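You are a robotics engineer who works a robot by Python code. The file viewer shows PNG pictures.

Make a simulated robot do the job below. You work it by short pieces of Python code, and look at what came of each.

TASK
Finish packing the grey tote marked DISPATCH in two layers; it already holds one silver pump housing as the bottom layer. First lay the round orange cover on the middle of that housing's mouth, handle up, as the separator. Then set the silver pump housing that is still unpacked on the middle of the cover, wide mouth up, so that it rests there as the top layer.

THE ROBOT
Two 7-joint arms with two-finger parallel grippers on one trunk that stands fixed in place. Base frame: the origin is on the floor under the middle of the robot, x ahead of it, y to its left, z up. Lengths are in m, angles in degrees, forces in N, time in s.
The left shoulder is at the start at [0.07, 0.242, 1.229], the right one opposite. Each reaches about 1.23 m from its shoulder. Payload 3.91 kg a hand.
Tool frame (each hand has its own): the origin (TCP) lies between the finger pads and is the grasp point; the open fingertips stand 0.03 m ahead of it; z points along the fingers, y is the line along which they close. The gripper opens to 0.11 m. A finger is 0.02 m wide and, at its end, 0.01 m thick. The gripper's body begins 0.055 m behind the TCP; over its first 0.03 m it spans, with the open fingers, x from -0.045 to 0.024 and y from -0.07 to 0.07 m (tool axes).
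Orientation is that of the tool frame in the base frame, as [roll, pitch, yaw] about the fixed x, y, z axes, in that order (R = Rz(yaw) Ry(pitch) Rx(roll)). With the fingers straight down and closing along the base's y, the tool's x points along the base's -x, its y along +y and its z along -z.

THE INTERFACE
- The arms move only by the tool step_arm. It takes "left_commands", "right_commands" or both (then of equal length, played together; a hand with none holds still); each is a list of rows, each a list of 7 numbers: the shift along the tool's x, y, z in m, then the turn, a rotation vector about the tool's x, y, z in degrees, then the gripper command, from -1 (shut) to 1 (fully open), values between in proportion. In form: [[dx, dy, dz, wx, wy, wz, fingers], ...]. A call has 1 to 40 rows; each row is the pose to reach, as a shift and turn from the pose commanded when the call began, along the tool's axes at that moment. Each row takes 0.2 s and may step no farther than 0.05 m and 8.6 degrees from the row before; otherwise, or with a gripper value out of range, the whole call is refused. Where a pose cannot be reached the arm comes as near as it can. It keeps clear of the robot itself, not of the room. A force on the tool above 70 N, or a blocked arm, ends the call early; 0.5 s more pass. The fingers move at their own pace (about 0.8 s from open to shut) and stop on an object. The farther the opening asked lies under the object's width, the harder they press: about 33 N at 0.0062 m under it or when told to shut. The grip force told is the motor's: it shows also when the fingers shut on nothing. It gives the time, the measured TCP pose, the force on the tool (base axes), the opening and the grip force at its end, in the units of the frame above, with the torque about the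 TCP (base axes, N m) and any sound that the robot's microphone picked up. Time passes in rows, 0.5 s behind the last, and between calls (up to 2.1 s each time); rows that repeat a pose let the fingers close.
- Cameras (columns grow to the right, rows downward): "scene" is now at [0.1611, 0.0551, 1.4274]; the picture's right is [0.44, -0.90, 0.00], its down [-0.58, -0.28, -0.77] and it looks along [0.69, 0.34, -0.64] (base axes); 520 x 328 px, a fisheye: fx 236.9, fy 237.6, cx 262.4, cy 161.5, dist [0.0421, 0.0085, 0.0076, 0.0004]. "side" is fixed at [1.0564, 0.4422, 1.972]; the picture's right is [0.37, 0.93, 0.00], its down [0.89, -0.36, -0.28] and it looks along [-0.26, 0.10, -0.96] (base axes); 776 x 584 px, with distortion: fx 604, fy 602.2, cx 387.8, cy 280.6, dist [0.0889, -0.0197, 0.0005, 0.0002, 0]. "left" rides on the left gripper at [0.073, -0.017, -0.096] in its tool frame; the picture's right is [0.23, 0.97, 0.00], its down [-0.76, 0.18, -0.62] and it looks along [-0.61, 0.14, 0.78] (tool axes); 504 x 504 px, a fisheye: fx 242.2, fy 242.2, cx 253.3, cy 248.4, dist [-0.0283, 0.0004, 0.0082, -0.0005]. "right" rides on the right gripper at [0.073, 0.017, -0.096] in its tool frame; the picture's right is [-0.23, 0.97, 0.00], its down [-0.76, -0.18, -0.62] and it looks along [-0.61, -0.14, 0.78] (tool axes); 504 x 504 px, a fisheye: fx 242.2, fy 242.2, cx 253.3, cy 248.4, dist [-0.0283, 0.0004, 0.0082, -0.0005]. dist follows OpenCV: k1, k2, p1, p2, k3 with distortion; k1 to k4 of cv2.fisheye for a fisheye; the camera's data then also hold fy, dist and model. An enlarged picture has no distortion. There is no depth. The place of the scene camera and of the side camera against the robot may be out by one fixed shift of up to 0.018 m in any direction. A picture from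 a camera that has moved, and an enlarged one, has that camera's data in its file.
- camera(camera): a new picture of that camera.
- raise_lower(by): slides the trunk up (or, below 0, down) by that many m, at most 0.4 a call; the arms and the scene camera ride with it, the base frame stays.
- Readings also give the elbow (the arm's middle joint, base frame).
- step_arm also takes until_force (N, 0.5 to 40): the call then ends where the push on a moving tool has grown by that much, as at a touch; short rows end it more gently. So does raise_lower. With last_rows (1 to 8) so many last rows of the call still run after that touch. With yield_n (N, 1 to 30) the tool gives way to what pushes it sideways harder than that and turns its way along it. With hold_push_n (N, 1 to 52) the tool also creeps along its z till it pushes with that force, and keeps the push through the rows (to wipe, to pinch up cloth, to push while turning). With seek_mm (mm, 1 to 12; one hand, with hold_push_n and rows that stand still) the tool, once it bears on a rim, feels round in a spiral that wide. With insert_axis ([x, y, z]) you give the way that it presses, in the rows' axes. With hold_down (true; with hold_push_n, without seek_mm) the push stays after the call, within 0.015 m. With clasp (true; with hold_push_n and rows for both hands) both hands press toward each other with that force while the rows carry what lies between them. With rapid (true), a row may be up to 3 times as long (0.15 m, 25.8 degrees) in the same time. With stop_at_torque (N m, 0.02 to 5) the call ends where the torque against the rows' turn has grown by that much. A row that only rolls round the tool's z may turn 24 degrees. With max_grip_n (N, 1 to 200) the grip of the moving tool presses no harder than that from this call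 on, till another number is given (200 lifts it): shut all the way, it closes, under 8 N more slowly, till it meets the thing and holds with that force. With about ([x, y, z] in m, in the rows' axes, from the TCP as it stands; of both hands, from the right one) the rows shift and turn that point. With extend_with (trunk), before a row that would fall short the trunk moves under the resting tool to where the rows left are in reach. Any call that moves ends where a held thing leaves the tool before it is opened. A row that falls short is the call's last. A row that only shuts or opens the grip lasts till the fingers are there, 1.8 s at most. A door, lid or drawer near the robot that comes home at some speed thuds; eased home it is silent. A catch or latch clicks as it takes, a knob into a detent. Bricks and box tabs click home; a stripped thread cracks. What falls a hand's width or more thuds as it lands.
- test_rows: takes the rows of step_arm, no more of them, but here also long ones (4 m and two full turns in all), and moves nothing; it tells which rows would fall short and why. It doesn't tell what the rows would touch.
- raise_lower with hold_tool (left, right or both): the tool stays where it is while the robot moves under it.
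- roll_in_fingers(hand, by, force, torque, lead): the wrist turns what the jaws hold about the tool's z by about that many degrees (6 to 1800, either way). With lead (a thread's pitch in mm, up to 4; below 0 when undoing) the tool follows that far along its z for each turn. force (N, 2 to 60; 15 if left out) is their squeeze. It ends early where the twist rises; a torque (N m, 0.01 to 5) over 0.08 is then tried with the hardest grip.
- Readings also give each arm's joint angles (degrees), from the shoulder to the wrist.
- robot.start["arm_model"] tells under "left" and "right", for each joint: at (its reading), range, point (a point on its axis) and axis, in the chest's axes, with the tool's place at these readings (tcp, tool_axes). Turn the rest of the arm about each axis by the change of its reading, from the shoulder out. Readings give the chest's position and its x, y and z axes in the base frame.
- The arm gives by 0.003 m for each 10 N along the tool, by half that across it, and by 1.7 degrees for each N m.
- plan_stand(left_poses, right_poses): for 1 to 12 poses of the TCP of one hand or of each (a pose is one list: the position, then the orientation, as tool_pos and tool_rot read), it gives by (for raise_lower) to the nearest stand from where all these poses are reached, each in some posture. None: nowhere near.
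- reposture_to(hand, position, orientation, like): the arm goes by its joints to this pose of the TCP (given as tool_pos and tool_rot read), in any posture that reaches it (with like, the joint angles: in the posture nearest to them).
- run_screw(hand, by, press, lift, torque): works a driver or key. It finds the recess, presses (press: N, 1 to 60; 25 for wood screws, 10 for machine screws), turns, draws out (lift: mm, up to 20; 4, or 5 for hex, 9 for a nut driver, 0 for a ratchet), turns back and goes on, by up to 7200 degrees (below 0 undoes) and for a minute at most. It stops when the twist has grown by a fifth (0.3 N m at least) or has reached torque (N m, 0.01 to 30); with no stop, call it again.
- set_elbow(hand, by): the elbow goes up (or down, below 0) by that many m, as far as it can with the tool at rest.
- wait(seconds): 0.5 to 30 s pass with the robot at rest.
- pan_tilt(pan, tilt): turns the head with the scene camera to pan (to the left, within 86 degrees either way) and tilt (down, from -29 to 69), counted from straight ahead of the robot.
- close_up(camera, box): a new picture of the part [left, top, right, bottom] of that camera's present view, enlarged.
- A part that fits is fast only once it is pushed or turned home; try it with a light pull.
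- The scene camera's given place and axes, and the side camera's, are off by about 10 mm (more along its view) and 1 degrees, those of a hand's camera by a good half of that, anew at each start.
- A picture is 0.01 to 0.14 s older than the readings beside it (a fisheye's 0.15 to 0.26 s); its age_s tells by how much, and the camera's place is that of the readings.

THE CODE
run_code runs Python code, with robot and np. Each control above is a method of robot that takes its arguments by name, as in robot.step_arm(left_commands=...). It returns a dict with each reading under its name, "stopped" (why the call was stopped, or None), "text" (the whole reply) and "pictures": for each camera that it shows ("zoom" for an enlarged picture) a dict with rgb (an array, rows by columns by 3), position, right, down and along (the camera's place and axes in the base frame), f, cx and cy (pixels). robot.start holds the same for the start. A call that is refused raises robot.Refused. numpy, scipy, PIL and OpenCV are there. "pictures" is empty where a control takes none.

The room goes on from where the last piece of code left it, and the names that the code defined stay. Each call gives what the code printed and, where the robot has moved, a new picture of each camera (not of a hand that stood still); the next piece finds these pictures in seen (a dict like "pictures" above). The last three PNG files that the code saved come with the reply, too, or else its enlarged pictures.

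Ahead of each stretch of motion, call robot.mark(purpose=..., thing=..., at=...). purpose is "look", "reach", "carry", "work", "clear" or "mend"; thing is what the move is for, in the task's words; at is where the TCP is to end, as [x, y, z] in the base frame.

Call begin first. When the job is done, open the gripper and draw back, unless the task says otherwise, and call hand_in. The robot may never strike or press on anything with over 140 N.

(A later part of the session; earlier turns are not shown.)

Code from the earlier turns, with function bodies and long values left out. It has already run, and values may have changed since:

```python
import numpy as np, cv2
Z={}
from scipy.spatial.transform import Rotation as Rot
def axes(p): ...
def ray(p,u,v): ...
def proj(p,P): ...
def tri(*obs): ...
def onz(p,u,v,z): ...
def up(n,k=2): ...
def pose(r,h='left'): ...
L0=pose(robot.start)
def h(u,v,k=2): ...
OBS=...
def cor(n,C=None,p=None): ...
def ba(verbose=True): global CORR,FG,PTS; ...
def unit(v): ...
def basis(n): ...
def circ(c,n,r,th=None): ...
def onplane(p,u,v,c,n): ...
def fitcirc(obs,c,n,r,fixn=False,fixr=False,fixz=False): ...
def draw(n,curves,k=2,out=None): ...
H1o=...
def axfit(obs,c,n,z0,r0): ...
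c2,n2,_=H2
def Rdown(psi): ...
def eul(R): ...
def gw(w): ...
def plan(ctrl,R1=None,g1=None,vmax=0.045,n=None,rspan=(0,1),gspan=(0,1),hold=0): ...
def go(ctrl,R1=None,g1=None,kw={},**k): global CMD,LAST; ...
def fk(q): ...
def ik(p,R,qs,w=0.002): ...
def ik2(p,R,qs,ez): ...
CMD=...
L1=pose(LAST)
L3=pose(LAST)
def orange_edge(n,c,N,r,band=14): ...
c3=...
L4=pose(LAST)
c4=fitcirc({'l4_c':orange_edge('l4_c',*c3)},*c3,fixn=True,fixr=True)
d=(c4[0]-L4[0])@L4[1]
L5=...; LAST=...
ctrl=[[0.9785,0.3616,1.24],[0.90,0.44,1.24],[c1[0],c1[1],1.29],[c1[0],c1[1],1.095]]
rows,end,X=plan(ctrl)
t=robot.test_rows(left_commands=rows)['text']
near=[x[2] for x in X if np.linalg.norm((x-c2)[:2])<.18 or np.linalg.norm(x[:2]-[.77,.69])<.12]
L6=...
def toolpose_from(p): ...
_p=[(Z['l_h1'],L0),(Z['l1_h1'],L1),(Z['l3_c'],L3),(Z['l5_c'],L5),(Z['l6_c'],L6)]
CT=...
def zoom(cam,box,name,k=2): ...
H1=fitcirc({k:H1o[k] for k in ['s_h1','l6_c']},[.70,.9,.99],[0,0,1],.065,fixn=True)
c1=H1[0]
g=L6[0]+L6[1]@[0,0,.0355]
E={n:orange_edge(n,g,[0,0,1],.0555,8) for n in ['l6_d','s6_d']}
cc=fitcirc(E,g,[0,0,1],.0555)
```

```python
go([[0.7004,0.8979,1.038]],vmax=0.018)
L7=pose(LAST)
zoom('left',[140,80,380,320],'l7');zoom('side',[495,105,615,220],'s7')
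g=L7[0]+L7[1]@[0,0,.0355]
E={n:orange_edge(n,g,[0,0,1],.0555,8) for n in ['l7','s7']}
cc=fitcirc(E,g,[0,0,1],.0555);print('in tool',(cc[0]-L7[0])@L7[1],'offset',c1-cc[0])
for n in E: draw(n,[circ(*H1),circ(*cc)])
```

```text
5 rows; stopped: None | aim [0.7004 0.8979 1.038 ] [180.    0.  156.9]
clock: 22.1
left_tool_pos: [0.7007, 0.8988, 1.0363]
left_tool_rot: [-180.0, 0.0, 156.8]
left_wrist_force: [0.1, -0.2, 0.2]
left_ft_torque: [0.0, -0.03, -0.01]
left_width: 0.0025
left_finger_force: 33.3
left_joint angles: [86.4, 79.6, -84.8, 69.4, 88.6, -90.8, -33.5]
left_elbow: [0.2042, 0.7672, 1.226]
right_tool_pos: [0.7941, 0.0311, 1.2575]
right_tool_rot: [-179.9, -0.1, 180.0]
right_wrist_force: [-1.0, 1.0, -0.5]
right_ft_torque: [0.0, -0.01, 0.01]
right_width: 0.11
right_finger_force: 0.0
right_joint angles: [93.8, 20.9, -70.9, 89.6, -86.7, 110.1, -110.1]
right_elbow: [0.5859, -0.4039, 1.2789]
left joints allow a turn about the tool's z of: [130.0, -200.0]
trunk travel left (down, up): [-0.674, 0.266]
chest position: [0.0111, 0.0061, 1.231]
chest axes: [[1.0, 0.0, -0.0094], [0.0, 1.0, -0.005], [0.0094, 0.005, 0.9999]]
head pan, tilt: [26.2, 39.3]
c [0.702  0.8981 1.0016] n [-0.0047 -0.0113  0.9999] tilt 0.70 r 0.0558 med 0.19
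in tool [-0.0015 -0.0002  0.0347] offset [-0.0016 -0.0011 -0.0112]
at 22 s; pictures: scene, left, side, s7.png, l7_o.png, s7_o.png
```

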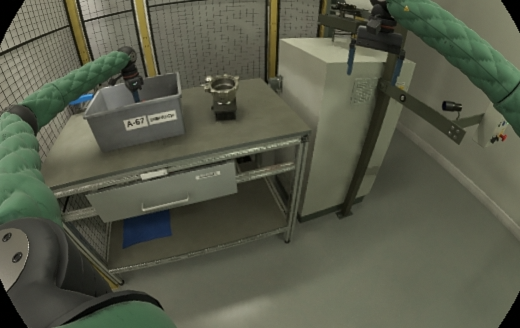

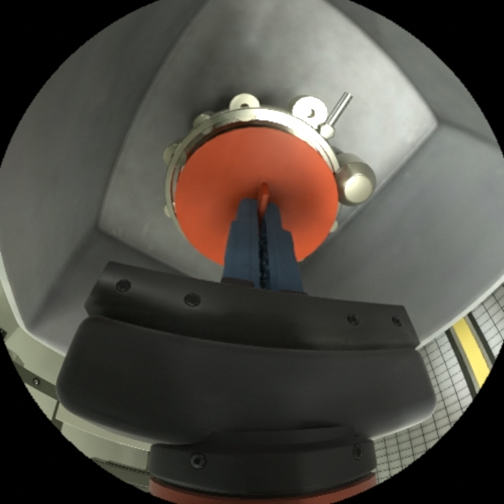

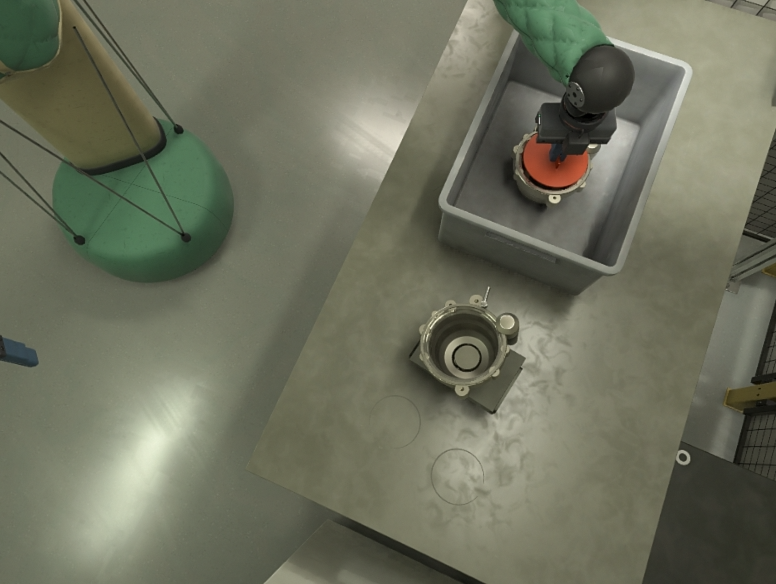

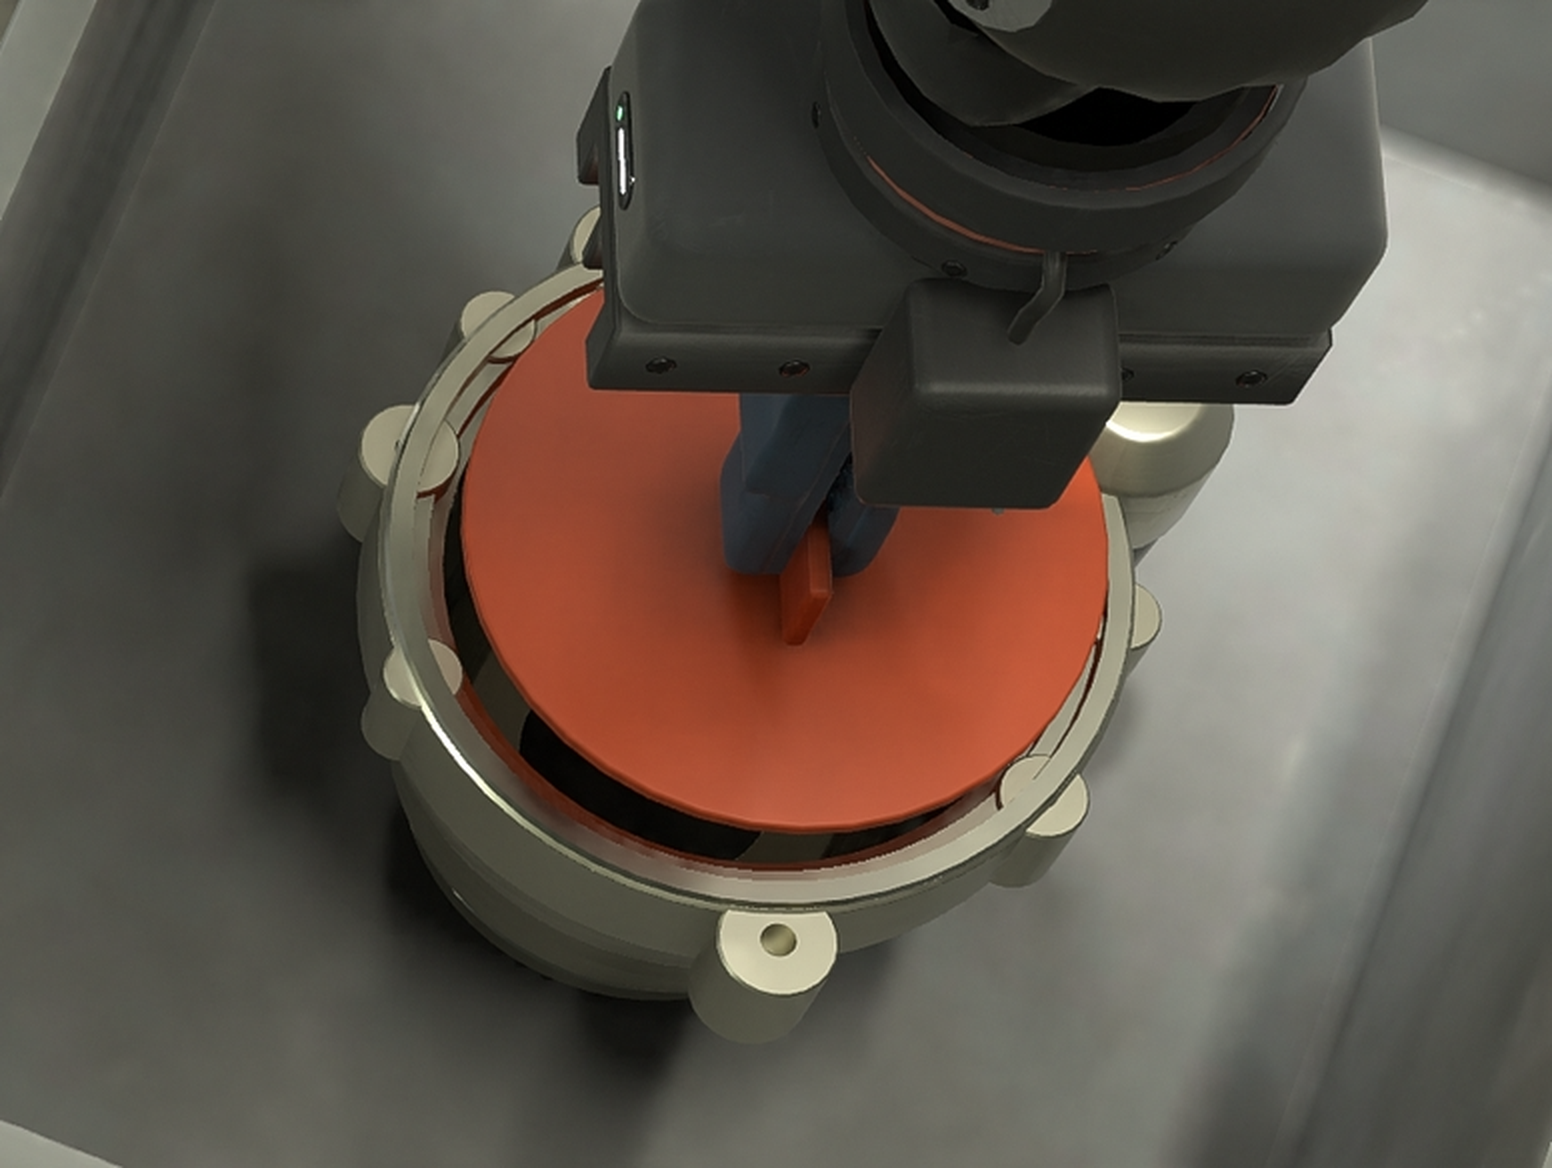

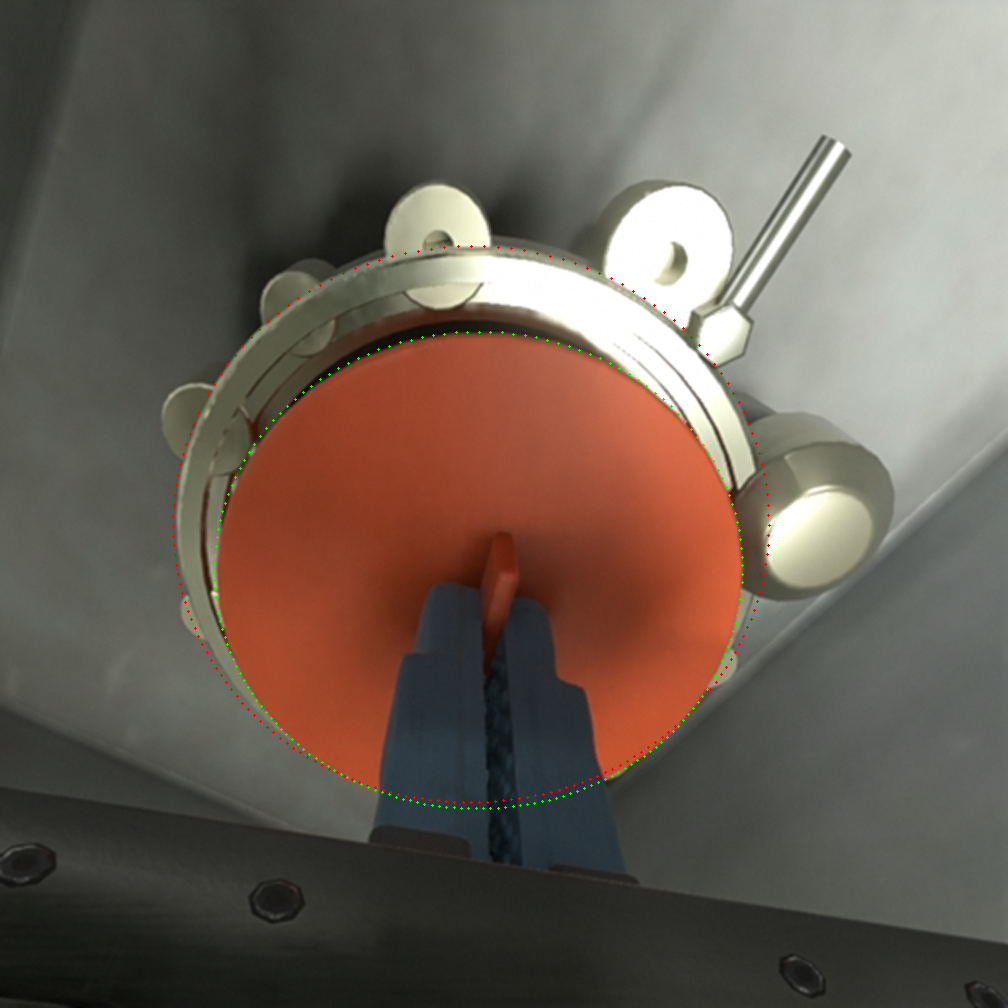

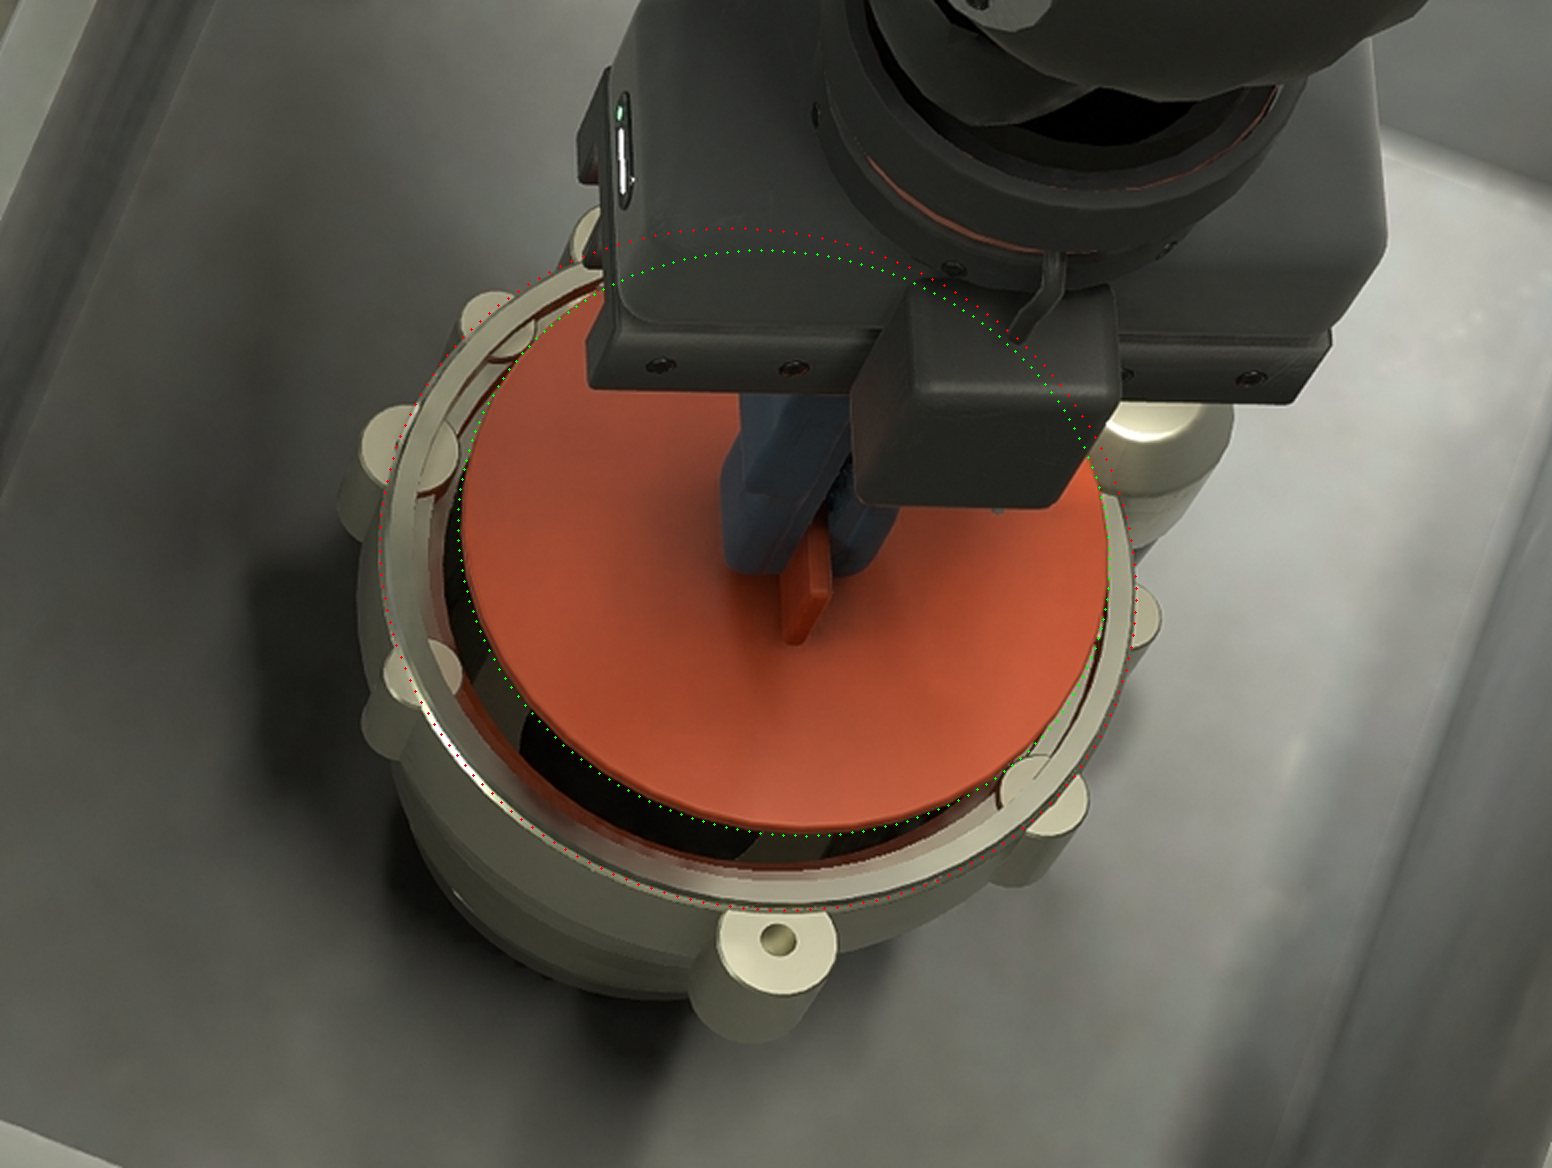

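```python
rim7={'l7':[h(480,250),h(178,510),h(225,372),h(330,281),h(600,276),h(700,350),h(752,445),h(202,640),h(250,712)],'s7':[h(383,560),h(770,908),h(1133,570),h(540,831),h(1000,841),h(545,282),h(450,353)]}
for n in E:
    a=fitcirc({n:rim7[n]},c1,[0,0,1],.0652,fixn=True,fixr=(n=='l7'),fixz=(n=='s7'))
    b=fitcirc({n:E[n]},c1+[0,0,.013],[0,0,1],.0555,fixn=True,fixr=(n=='l7'),fixz=(n=='s7'));print(n,a[0]-b[0])
a=fitcirc(rim7,c1,[0,0,1],.0652,fixn=True);print(a[0]-cc[0])
```

```text
c [0.7005 0.8969 0.9903] n [-0.  0.  1.] tilt 0.00 r 0.0652 med 0.09
c [0.7018 0.8985 1.0022] n [-0. -0.  1.] tilt 0.00 r 0.0555 med 0.19
l7 [-0.0013 -0.0016 -0.012 ]
c [0.7005 0.8969 0.9904] n [-0. -0.  1.] tilt 0.00 r 0.0651 med 0.04
c [0.7026 0.8971 1.0034] n [ 0. -0.  1.] tilt 0.00 r 0.0557 med 0.19
s7 [-0.0021 -0.0002 -0.013 ]
c [0.7004 0.897  0.9905] n [-0.  0.  1.] tilt 0.00 r 0.0651 med 0.10
[-0.0015 -0.0011 -0.0111]
at 22 s; pictures: none, as the robot has not moved
```

```python
def rows_to(points,g=None):
    return [[*((np.array(p)-CMD[0])@CMD[1]).tolist(),0,0,0,CMD[2] if g is None else g] for p in points]
tx,ty=CMD[0][0]-.0015,CMD[0][1]-.001
pts=[[tx,ty,z] for z in np.arange(1.0365,1.011,-.002)]
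r=robot.step_arm(left_commands=rows_to(pts),until_force=4);LAST=r;print(r['stopped']);print(r['text'])
L8=pose(LAST)
zoom('left',[140,80,380,320],'l8');zoom('side',[495,105,615,220],'s8')
g=L8[0]+L8[1]@[0,0,.0355]
E={n:orange_edge(n,g,[0,0,1],.0555,8) for n in ['l8','s8']}
cc=fitcirc(E,g,[0,0,1],.0555);print('in tool',(cc[0]-L8[0])@L8[1],'offset',c1-cc[0])
```

```text
stopped in row 8 (left hand): the force on the tool changed by as much as was asked; the commanded pose now lies on the row's line, as far along as the tool got
clock: 24.1
left_tool_pos: [0.699, 0.8982, 1.0271]
left_tool_rot: [-179.9, -0.1, 156.8]
left_wrist_force: [0.2, 0.2, 1.4]
left_ft_torque: [0.01, 0.08, -0.03]
left_width: 0.0025
left_finger_force: 33.3
left_joint angles: [85.5, 79.8, -84.7, 69.7, 88.7, -90.1, -33.4]
left_elbow: [0.201, 0.7686, 1.2222]
right_tool_pos: [0.7942, 0.0314, 1.2574]
right_tool_rot: [-179.8, -0.1, 180.0]
right_wrist_force: [0.4, -0.6, -0.7]
right_ft_torque: [0.0, -0.01, -0.04]
right_width: 0.11
right_finger_force: 0.2
right_joint angles: [93.8, 20.8, -70.9, 89.6, -86.8, 110.2, -110.2]
right_elbow: [0.5859, -0.4039, 1.2789]
left joints allow a turn about the tool's z of: [130.0, -200.0]
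trunk travel left (down, up): [-0.677, 0.263]
chest position: [0.011, 0.0059, 1.231]
chest axes: [[1.0, -0.0001, -0.0093], [0.0, 1.0, -0.0049], [0.0093, 0.0049, 0.9999]]
head pan, tilt: [26.2, 39.3]
stopped in row 8 (left hand): the force on the tool changed by as much as was asked; the commanded pose now lies on the row's line, as far along as the tool got
c [0.6993 0.8978 0.9917] n [ 0.0071 -0.0382  0.9992] tilt 2.23 r 0.0558 med 0.24
in tool [-0.0005 -0.0002  0.0354] offset [ 0.0012 -0.0008 -0.0012]
at 24 s; pictures: scene, left, side, l8.png, s8.png
```

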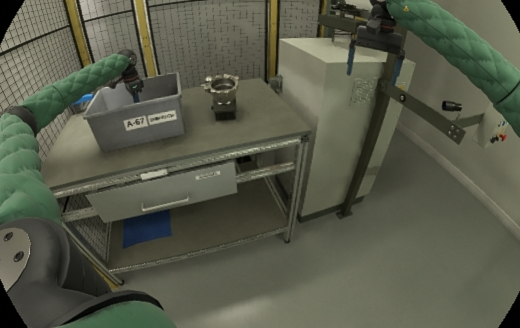

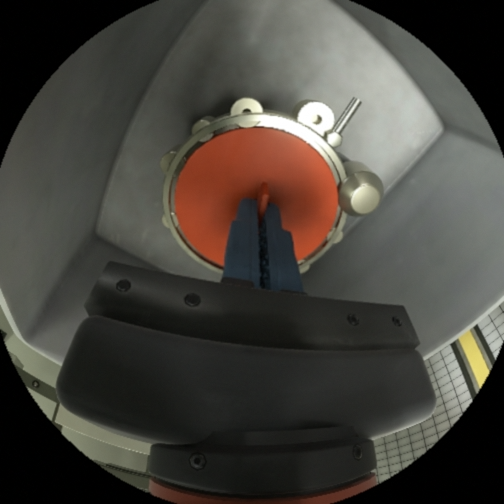

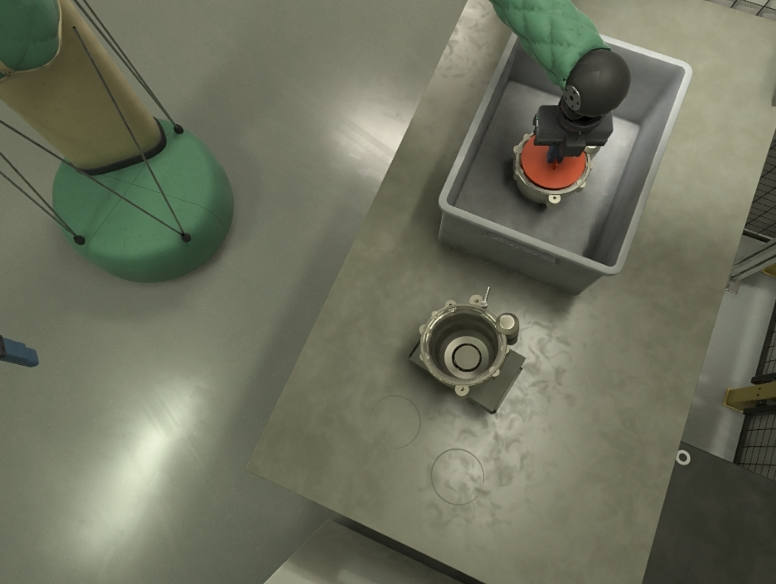

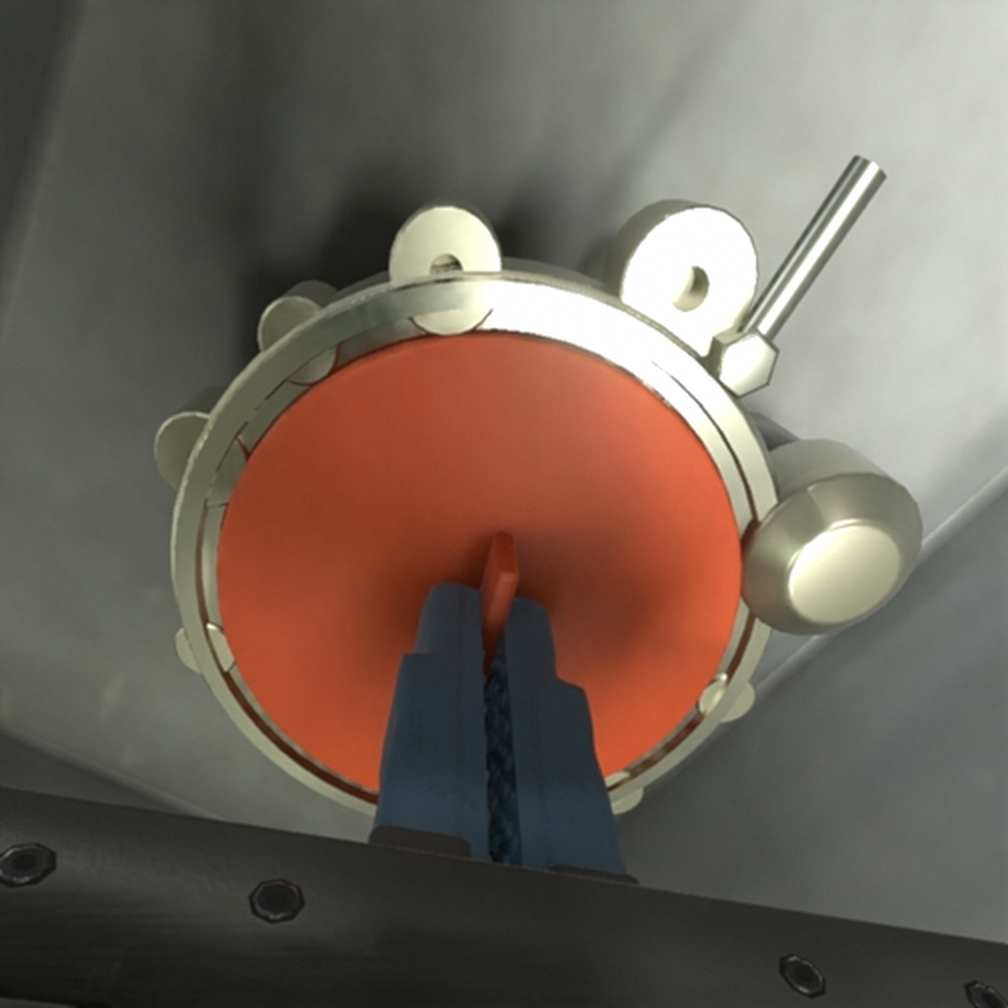

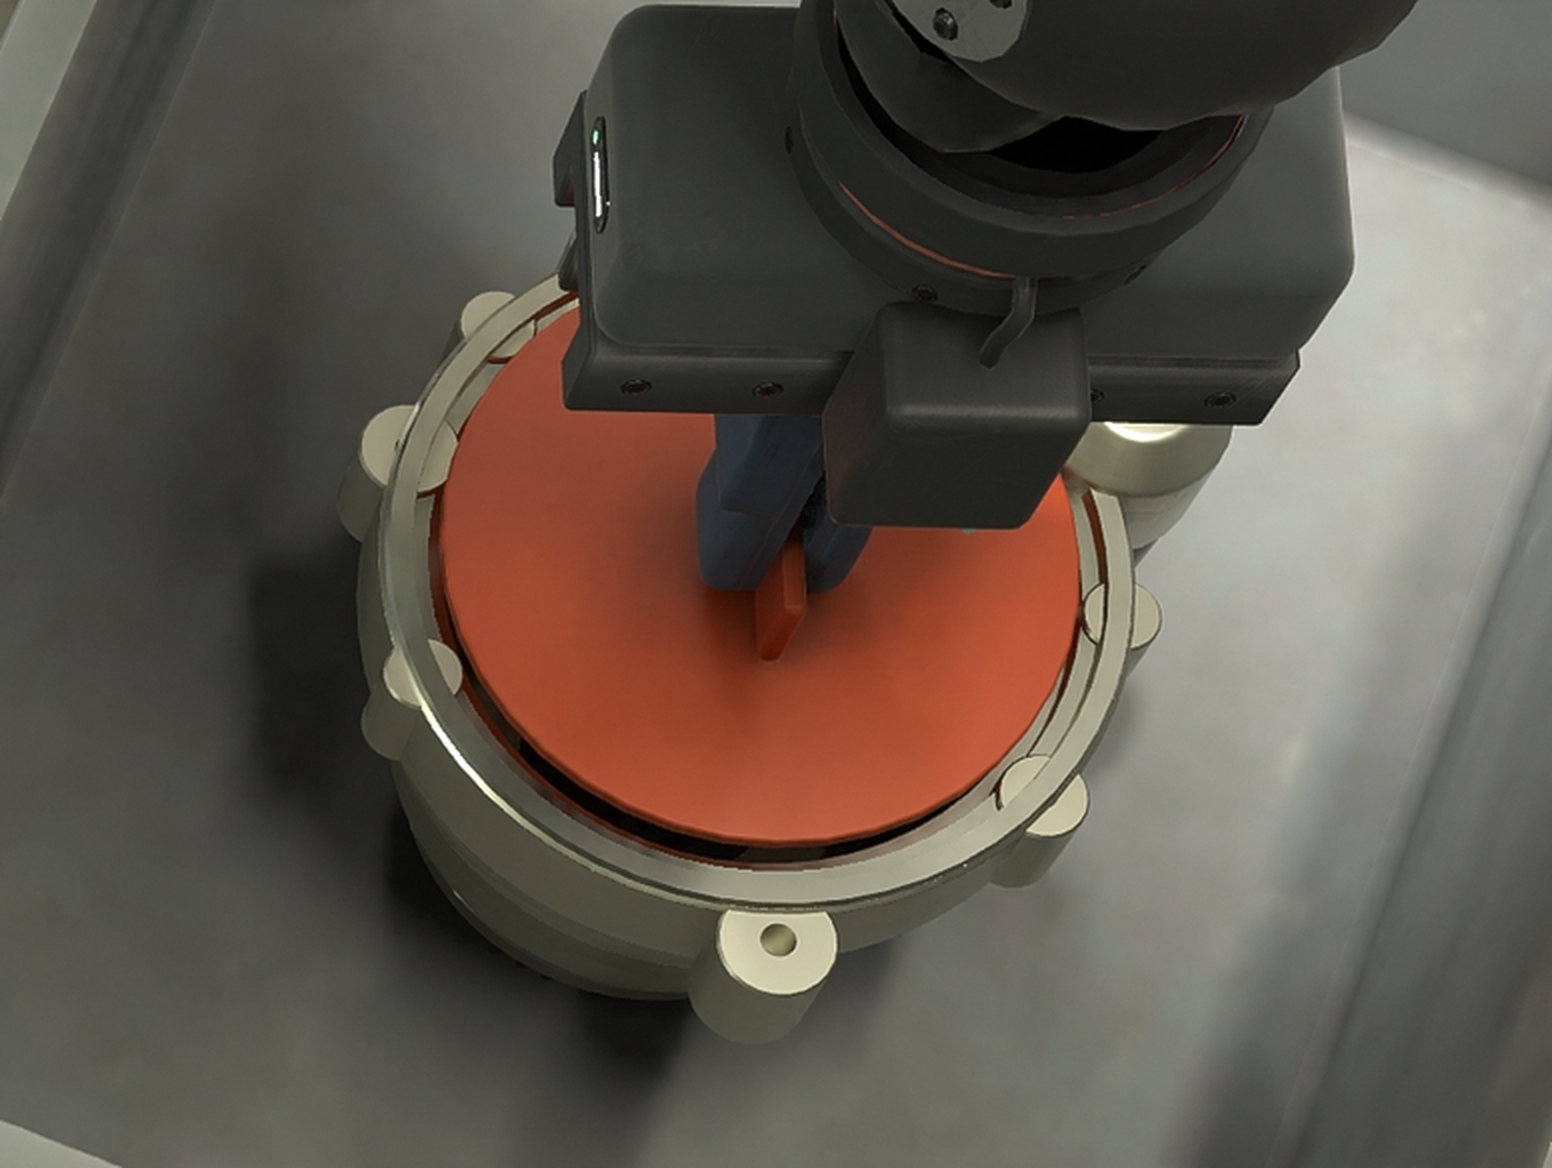

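```python
zoom('side',[508,125,588,205],'s8b');zoom('left',[150,95,290,235],'l8b',3);zoom('left',[270,140,400,280],'l8c',3)
rim8={'l8':[h(480,274),h(170,545),h(222,400),h(330,304),h(600,296),h(700,355),h(772,480),h(200,672),h(280,762),h(360,808),h(680,765),h(765,645)],'s8':rim7['s7']}
a=fitcirc({'l8':rim8['l8']},c1,[0,0,1],.0651,fixr=True)
b=fitcirc({'l8':E['l8']},c1,[0,0,1],.0556,fixr=True);print(a[0]-b[0])
a=fitcirc({'l8':rim8['l8']},c1,[0,0,1],.0651,fixr=True,fixn=True)
b=fitcirc({'l8':E['l8']},c1,[0,0,1],.0556,fixr=True,fixn=True);print(a[0]-b[0])
a=fitcirc(rim8,c1,[0,0,1],.0651,fixn=True);b=fitcirc(E,c1,[0,0,1],.0556,fixn=True);print(a[0]-b[0])
```

```text
c [0.7004 0.8973 0.9906] n [-0.0007 -0.028   0.9996] tilt 1.61 r 0.0651 med 0.25
c [0.6993 0.8982 0.9922] n [-0.0025 -0.014   0.9999] tilt 0.82 r 0.0556 med 0.16
[ 0.0011 -0.0009 -0.0016]
c [0.7005 0.8979 0.9902] n [ 0. -0.  1.] tilt 0.00 r 0.0651 med 0.27
c [0.6994 0.8984 0.9924] n [-0. -0.  1.] tilt 0.00 r 0.0556 med 0.18
[ 0.0011 -0.0005 -0.0022]
c [0.7004 0.8976 0.9897] n [-0. -0.  1.] tilt 0.00 r 0.0652 med 0.21
c [0.6996 0.8979 0.9915] n [-0. -0.  1.] tilt 0.00 r 0.0559 med 0.29
[ 0.0008 -0.0003 -0.0018]
at 24 s; pictures: s8b.png, l8b.png, l8c.png
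```

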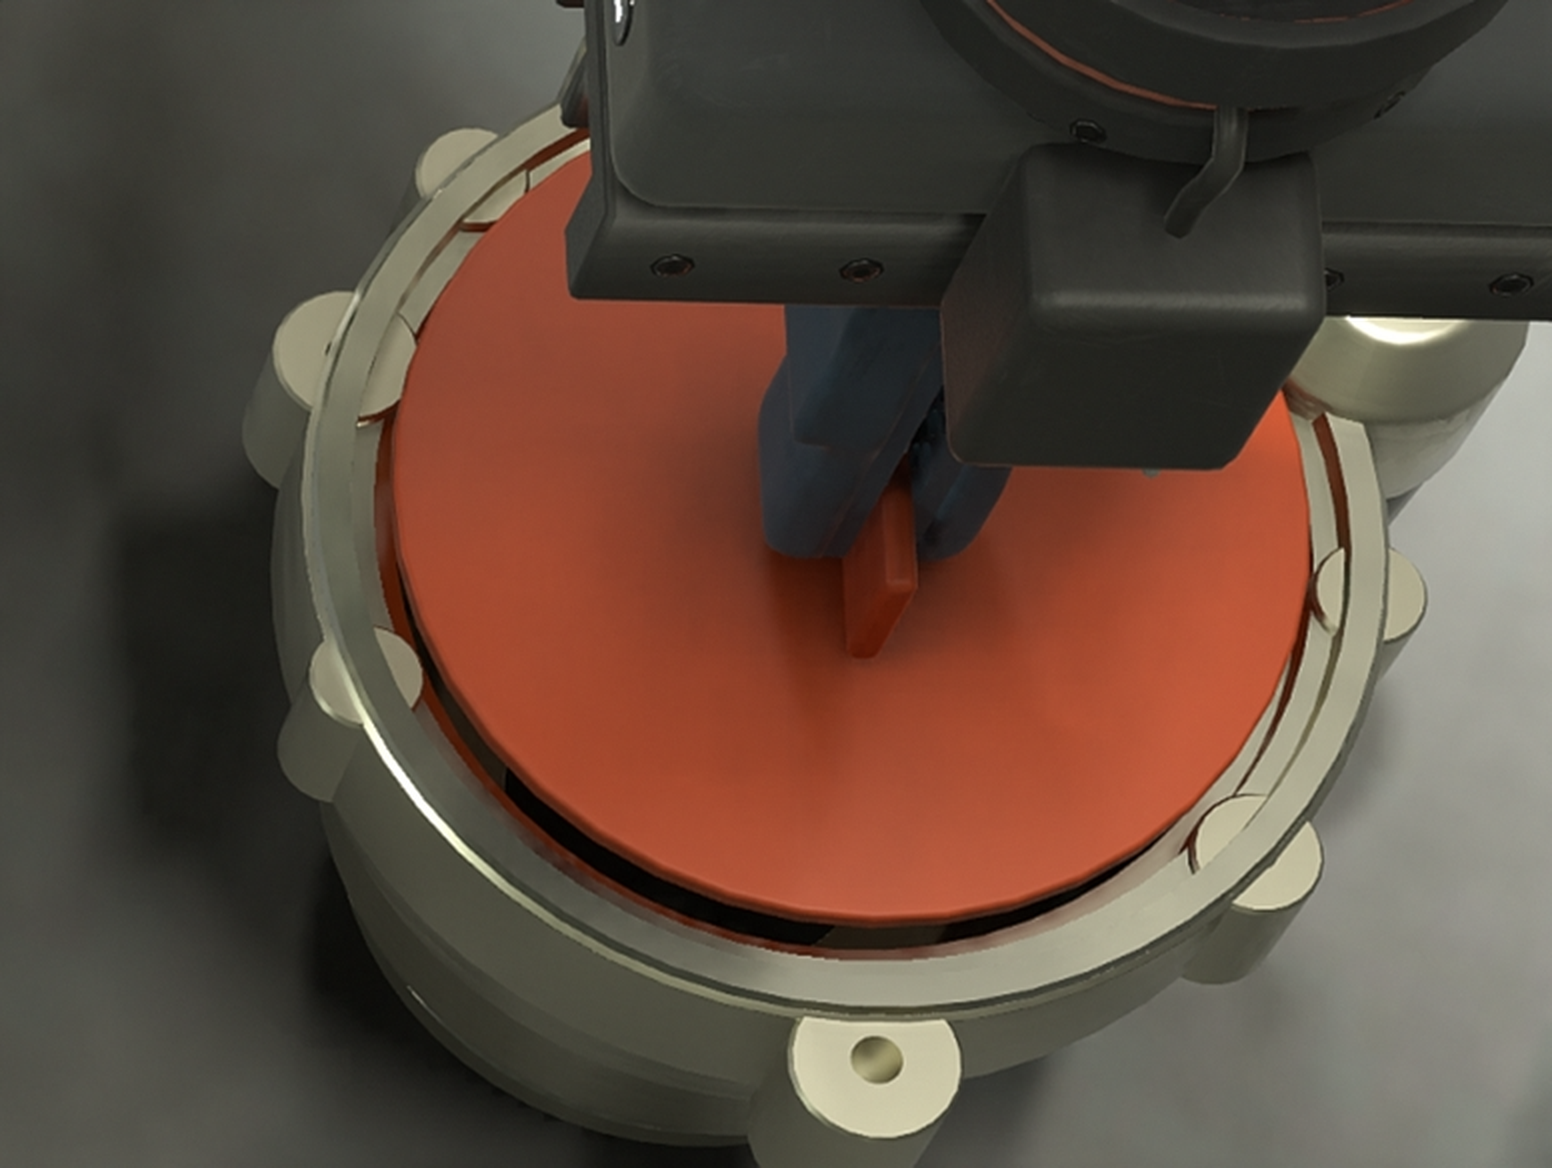

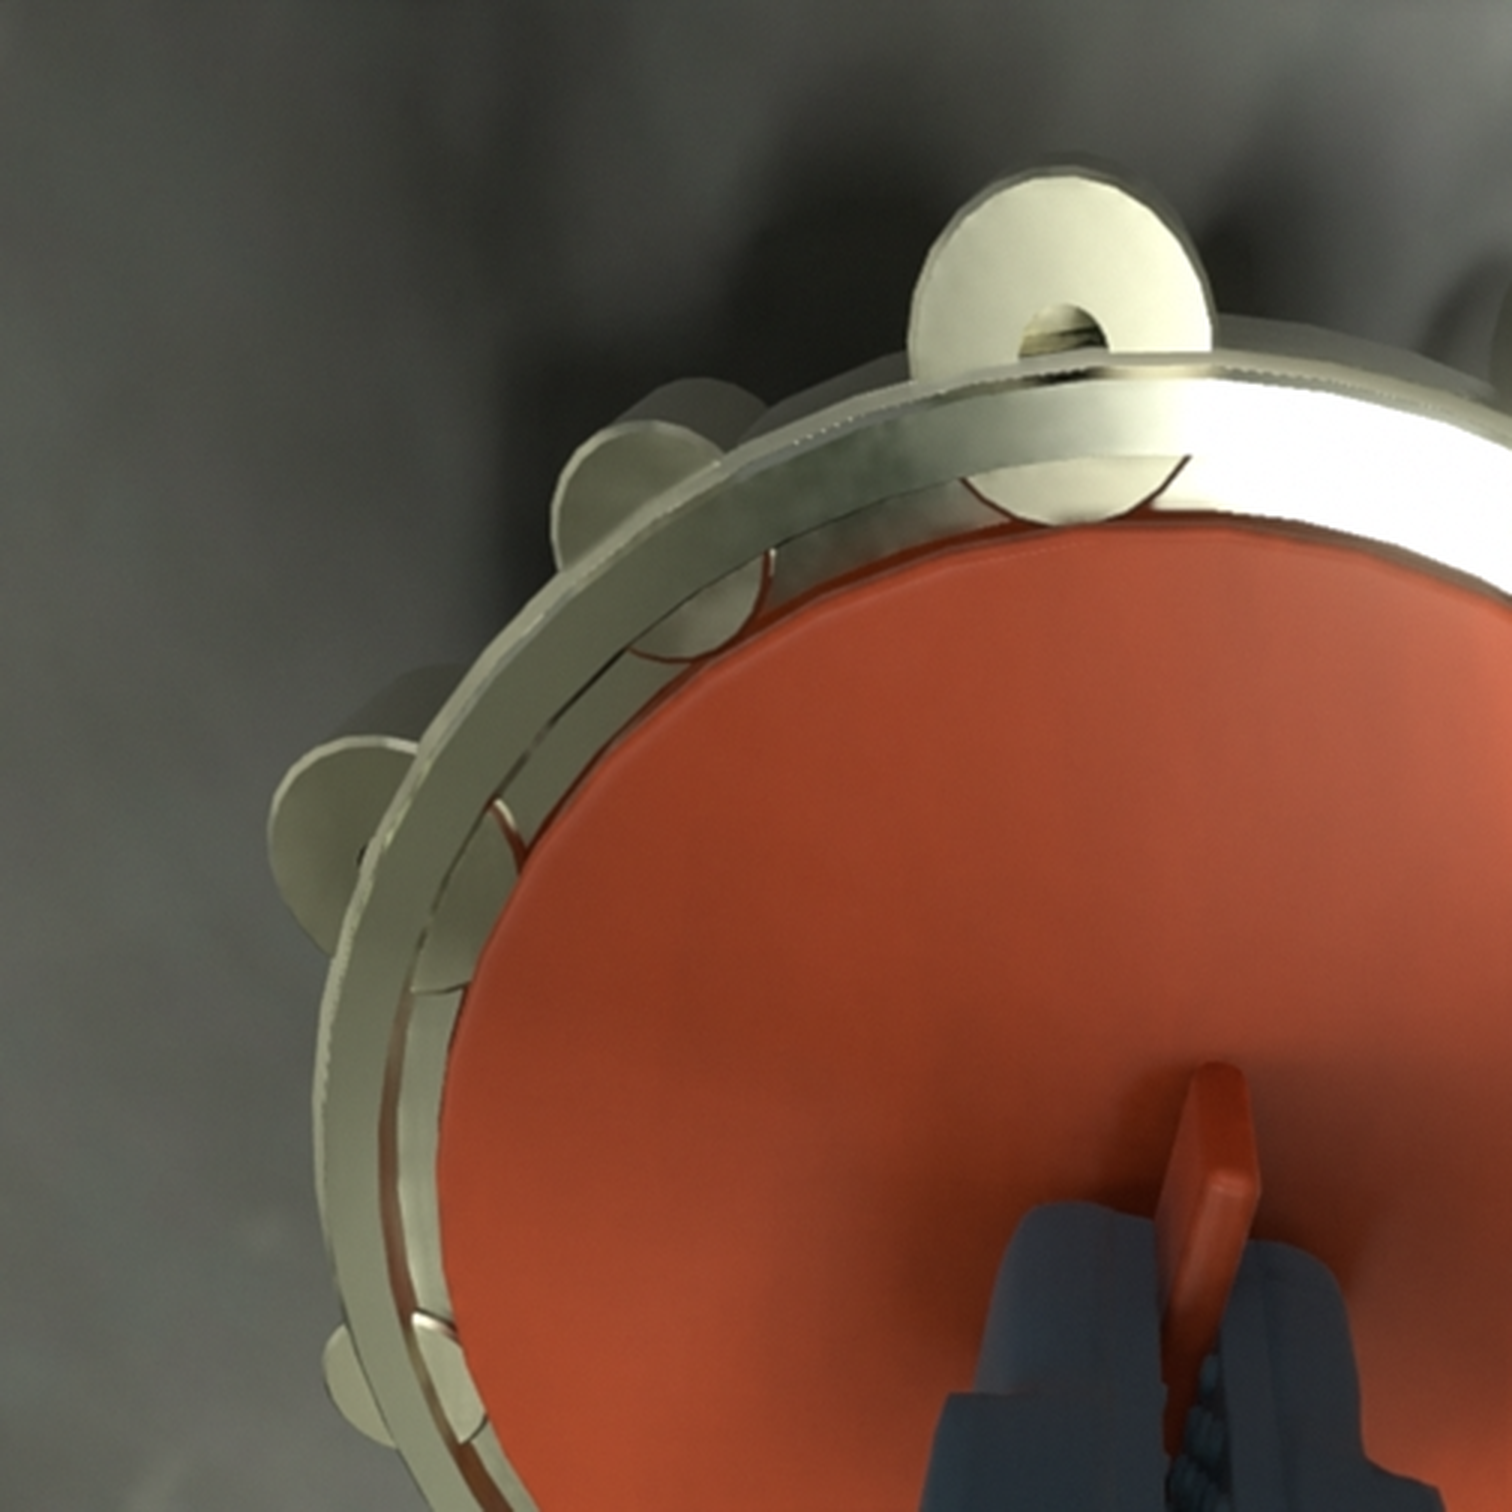

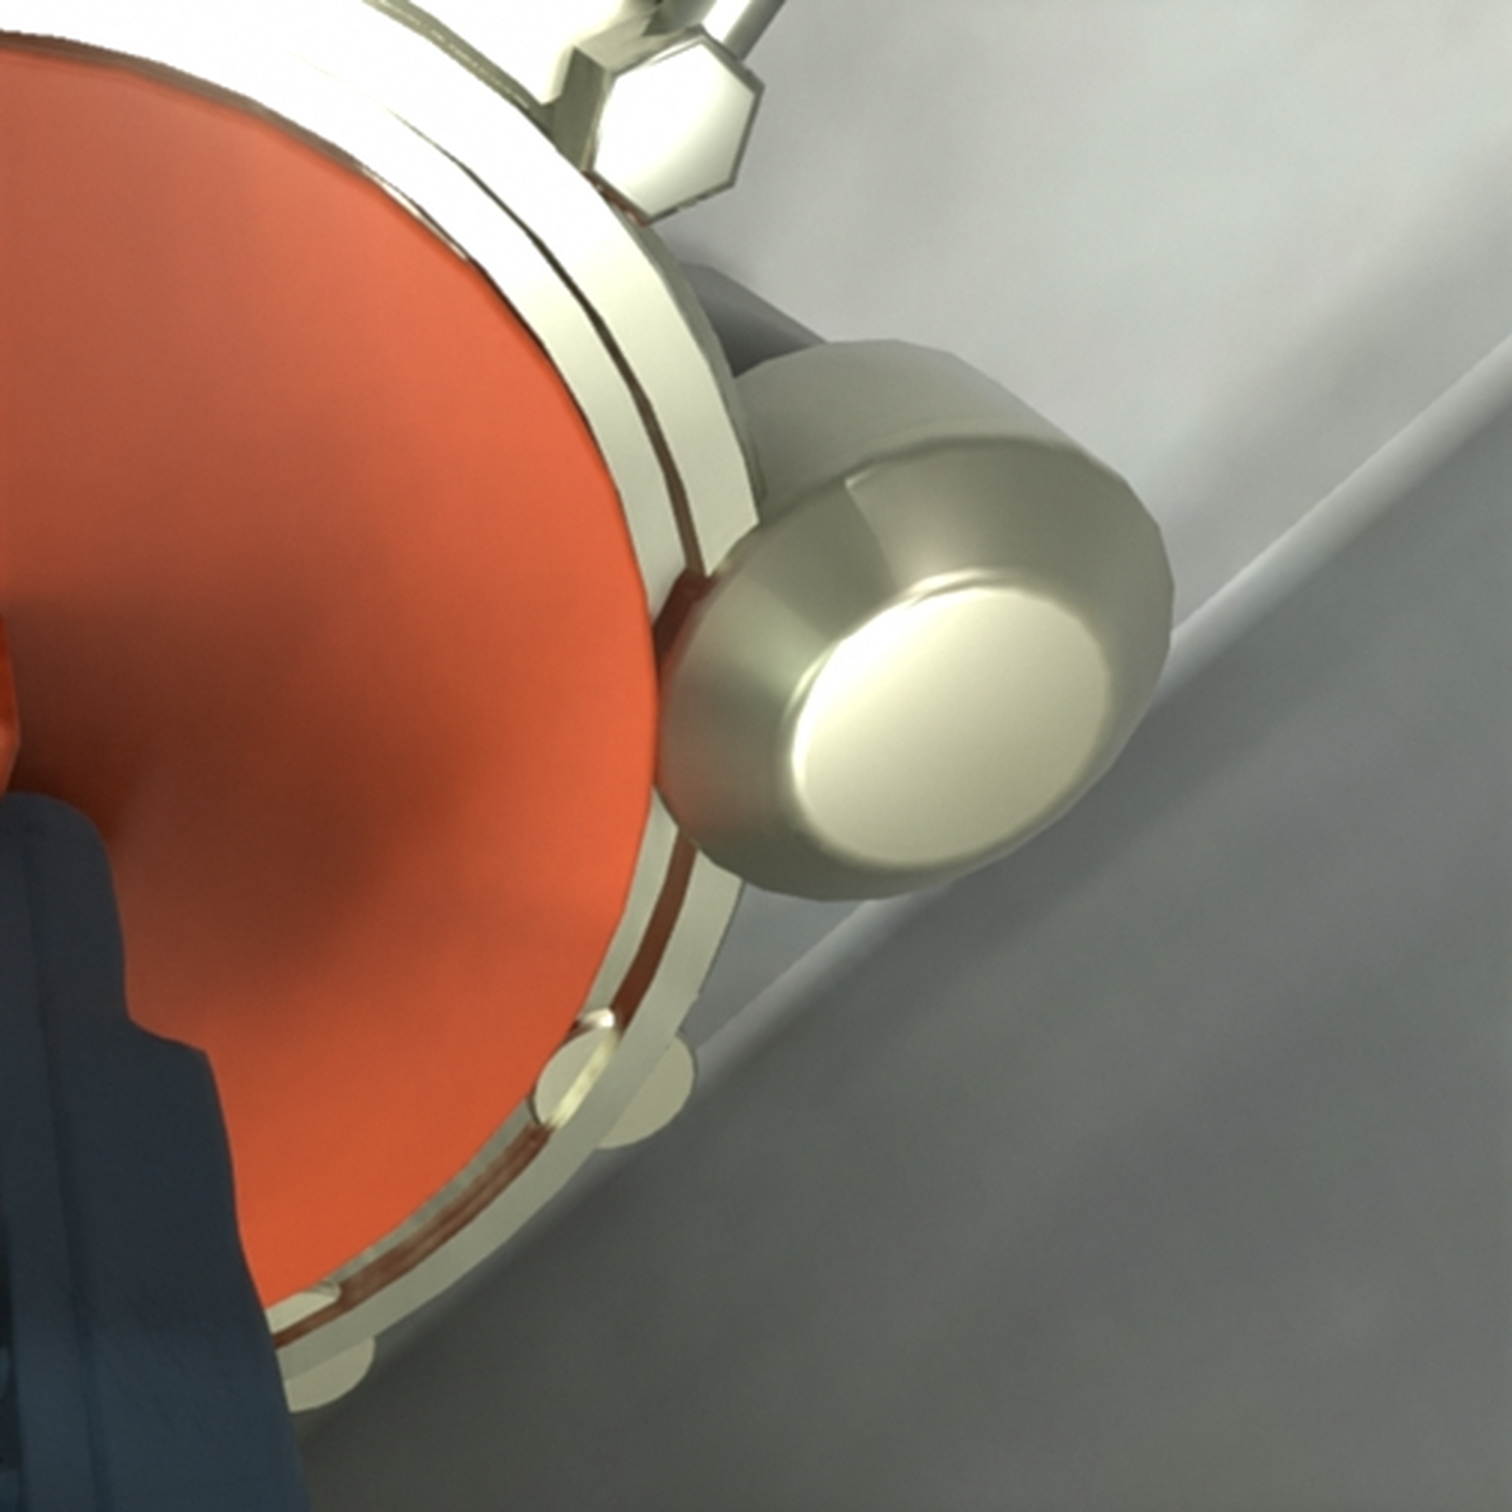

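```python
CMD[0]=np.array([tx,ty,1.0268])
robot.mark(purpose='work',thing='round orange cover',at=[0.6999,0.8965,1.026])
pts=[[tx+.001,ty-.0005,z] for z in [1.0268,1.026,1.025,1.024,1.023,1.022,1.021,1.020,1.019,1.018]]
r=robot.step_arm(left_commands=rows_to(pts),until_force=8);LAST=r;print(r['text'])
L9=pose(LAST)
zoom('left',[140,80,380,320],'l9');zoom('side',[495,105,615,220],'s9')
g=L9[0]+L9[1]@[0,0,.0355]
E={n:orange_edge(n,g,[0,0,1],.0555,8) for n in ['l9','s9']}
cc=fitcirc(E,g,[0,0,1],.0555);print('in tool',(cc[0]-L9[0])@L9[1],'offset',c1-cc[0])
b=fitcirc({'l9':E['l9']},c1,[0,0,1],.0556,fixr=True)
```

```text
clock: 26.9
left_tool_pos: [0.7012, 0.8978, 1.0248]
left_tool_rot: [-179.6, -0.2, 156.8]
left_wrist_force: [-0.9, 1.7, 2.3]
left_ft_torque: [-0.09, 0.06, -0.04]
left_width: 0.0033
left_finger_force: 32.8
left_joint angles: [85.1, 79.4, -84.5, 69.1, 89.0, -90.1, -33.5]
left_elbow: [0.2073, 0.7648, 1.2237]
right_tool_pos: [0.794, 0.0311, 1.2577]
right_tool_rot: [-179.8, -0.1, 180.0]
right_wrist_force: [-0.7, 0.5, 0.0]
right_ft_torque: [0.03, -0.02, 0.0]
right_width: 0.11
right_finger_force: 0.0
right_joint angles: [93.8, 20.8, -70.9, 89.5, -86.8, 110.1, -110.2]
right_elbow: [0.5859, -0.4039, 1.2789]
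left joints allow a turn about the tool's z of: [130.0, -200.0]
trunk travel left (down, up): [-0.677, 0.263]
chest position: [0.0113, 0.0062, 1.2316]
chest axes: [[1.0, 0.0, -0.0089], [-0.0001, 1.0, -0.0048], [0.0089, 0.0048, 0.9999]]
head pan, tilt: [26.2, 39.3]
stopped in row 10 (left hand): the force on the tool changed by as much as was asked; the commanded pose now lies on the row's line, as far along as the tool got
c [0.7005 0.8974 0.988 ] n [ 0.0084 -0.0253  0.9996] tilt 1.53 r 0.0564 med 0.36
in tool [ 0.0004 -0.0004  0.0368] offset [-0.0001 -0.0003  0.0024]
c [0.6998 0.8981 0.9897] n [-0.0013 -0.0066  1.    ] tilt 0.39 r 0.0556 med 0.14
at 27 s; pictures: scene, side, l9.png, s9.png
```

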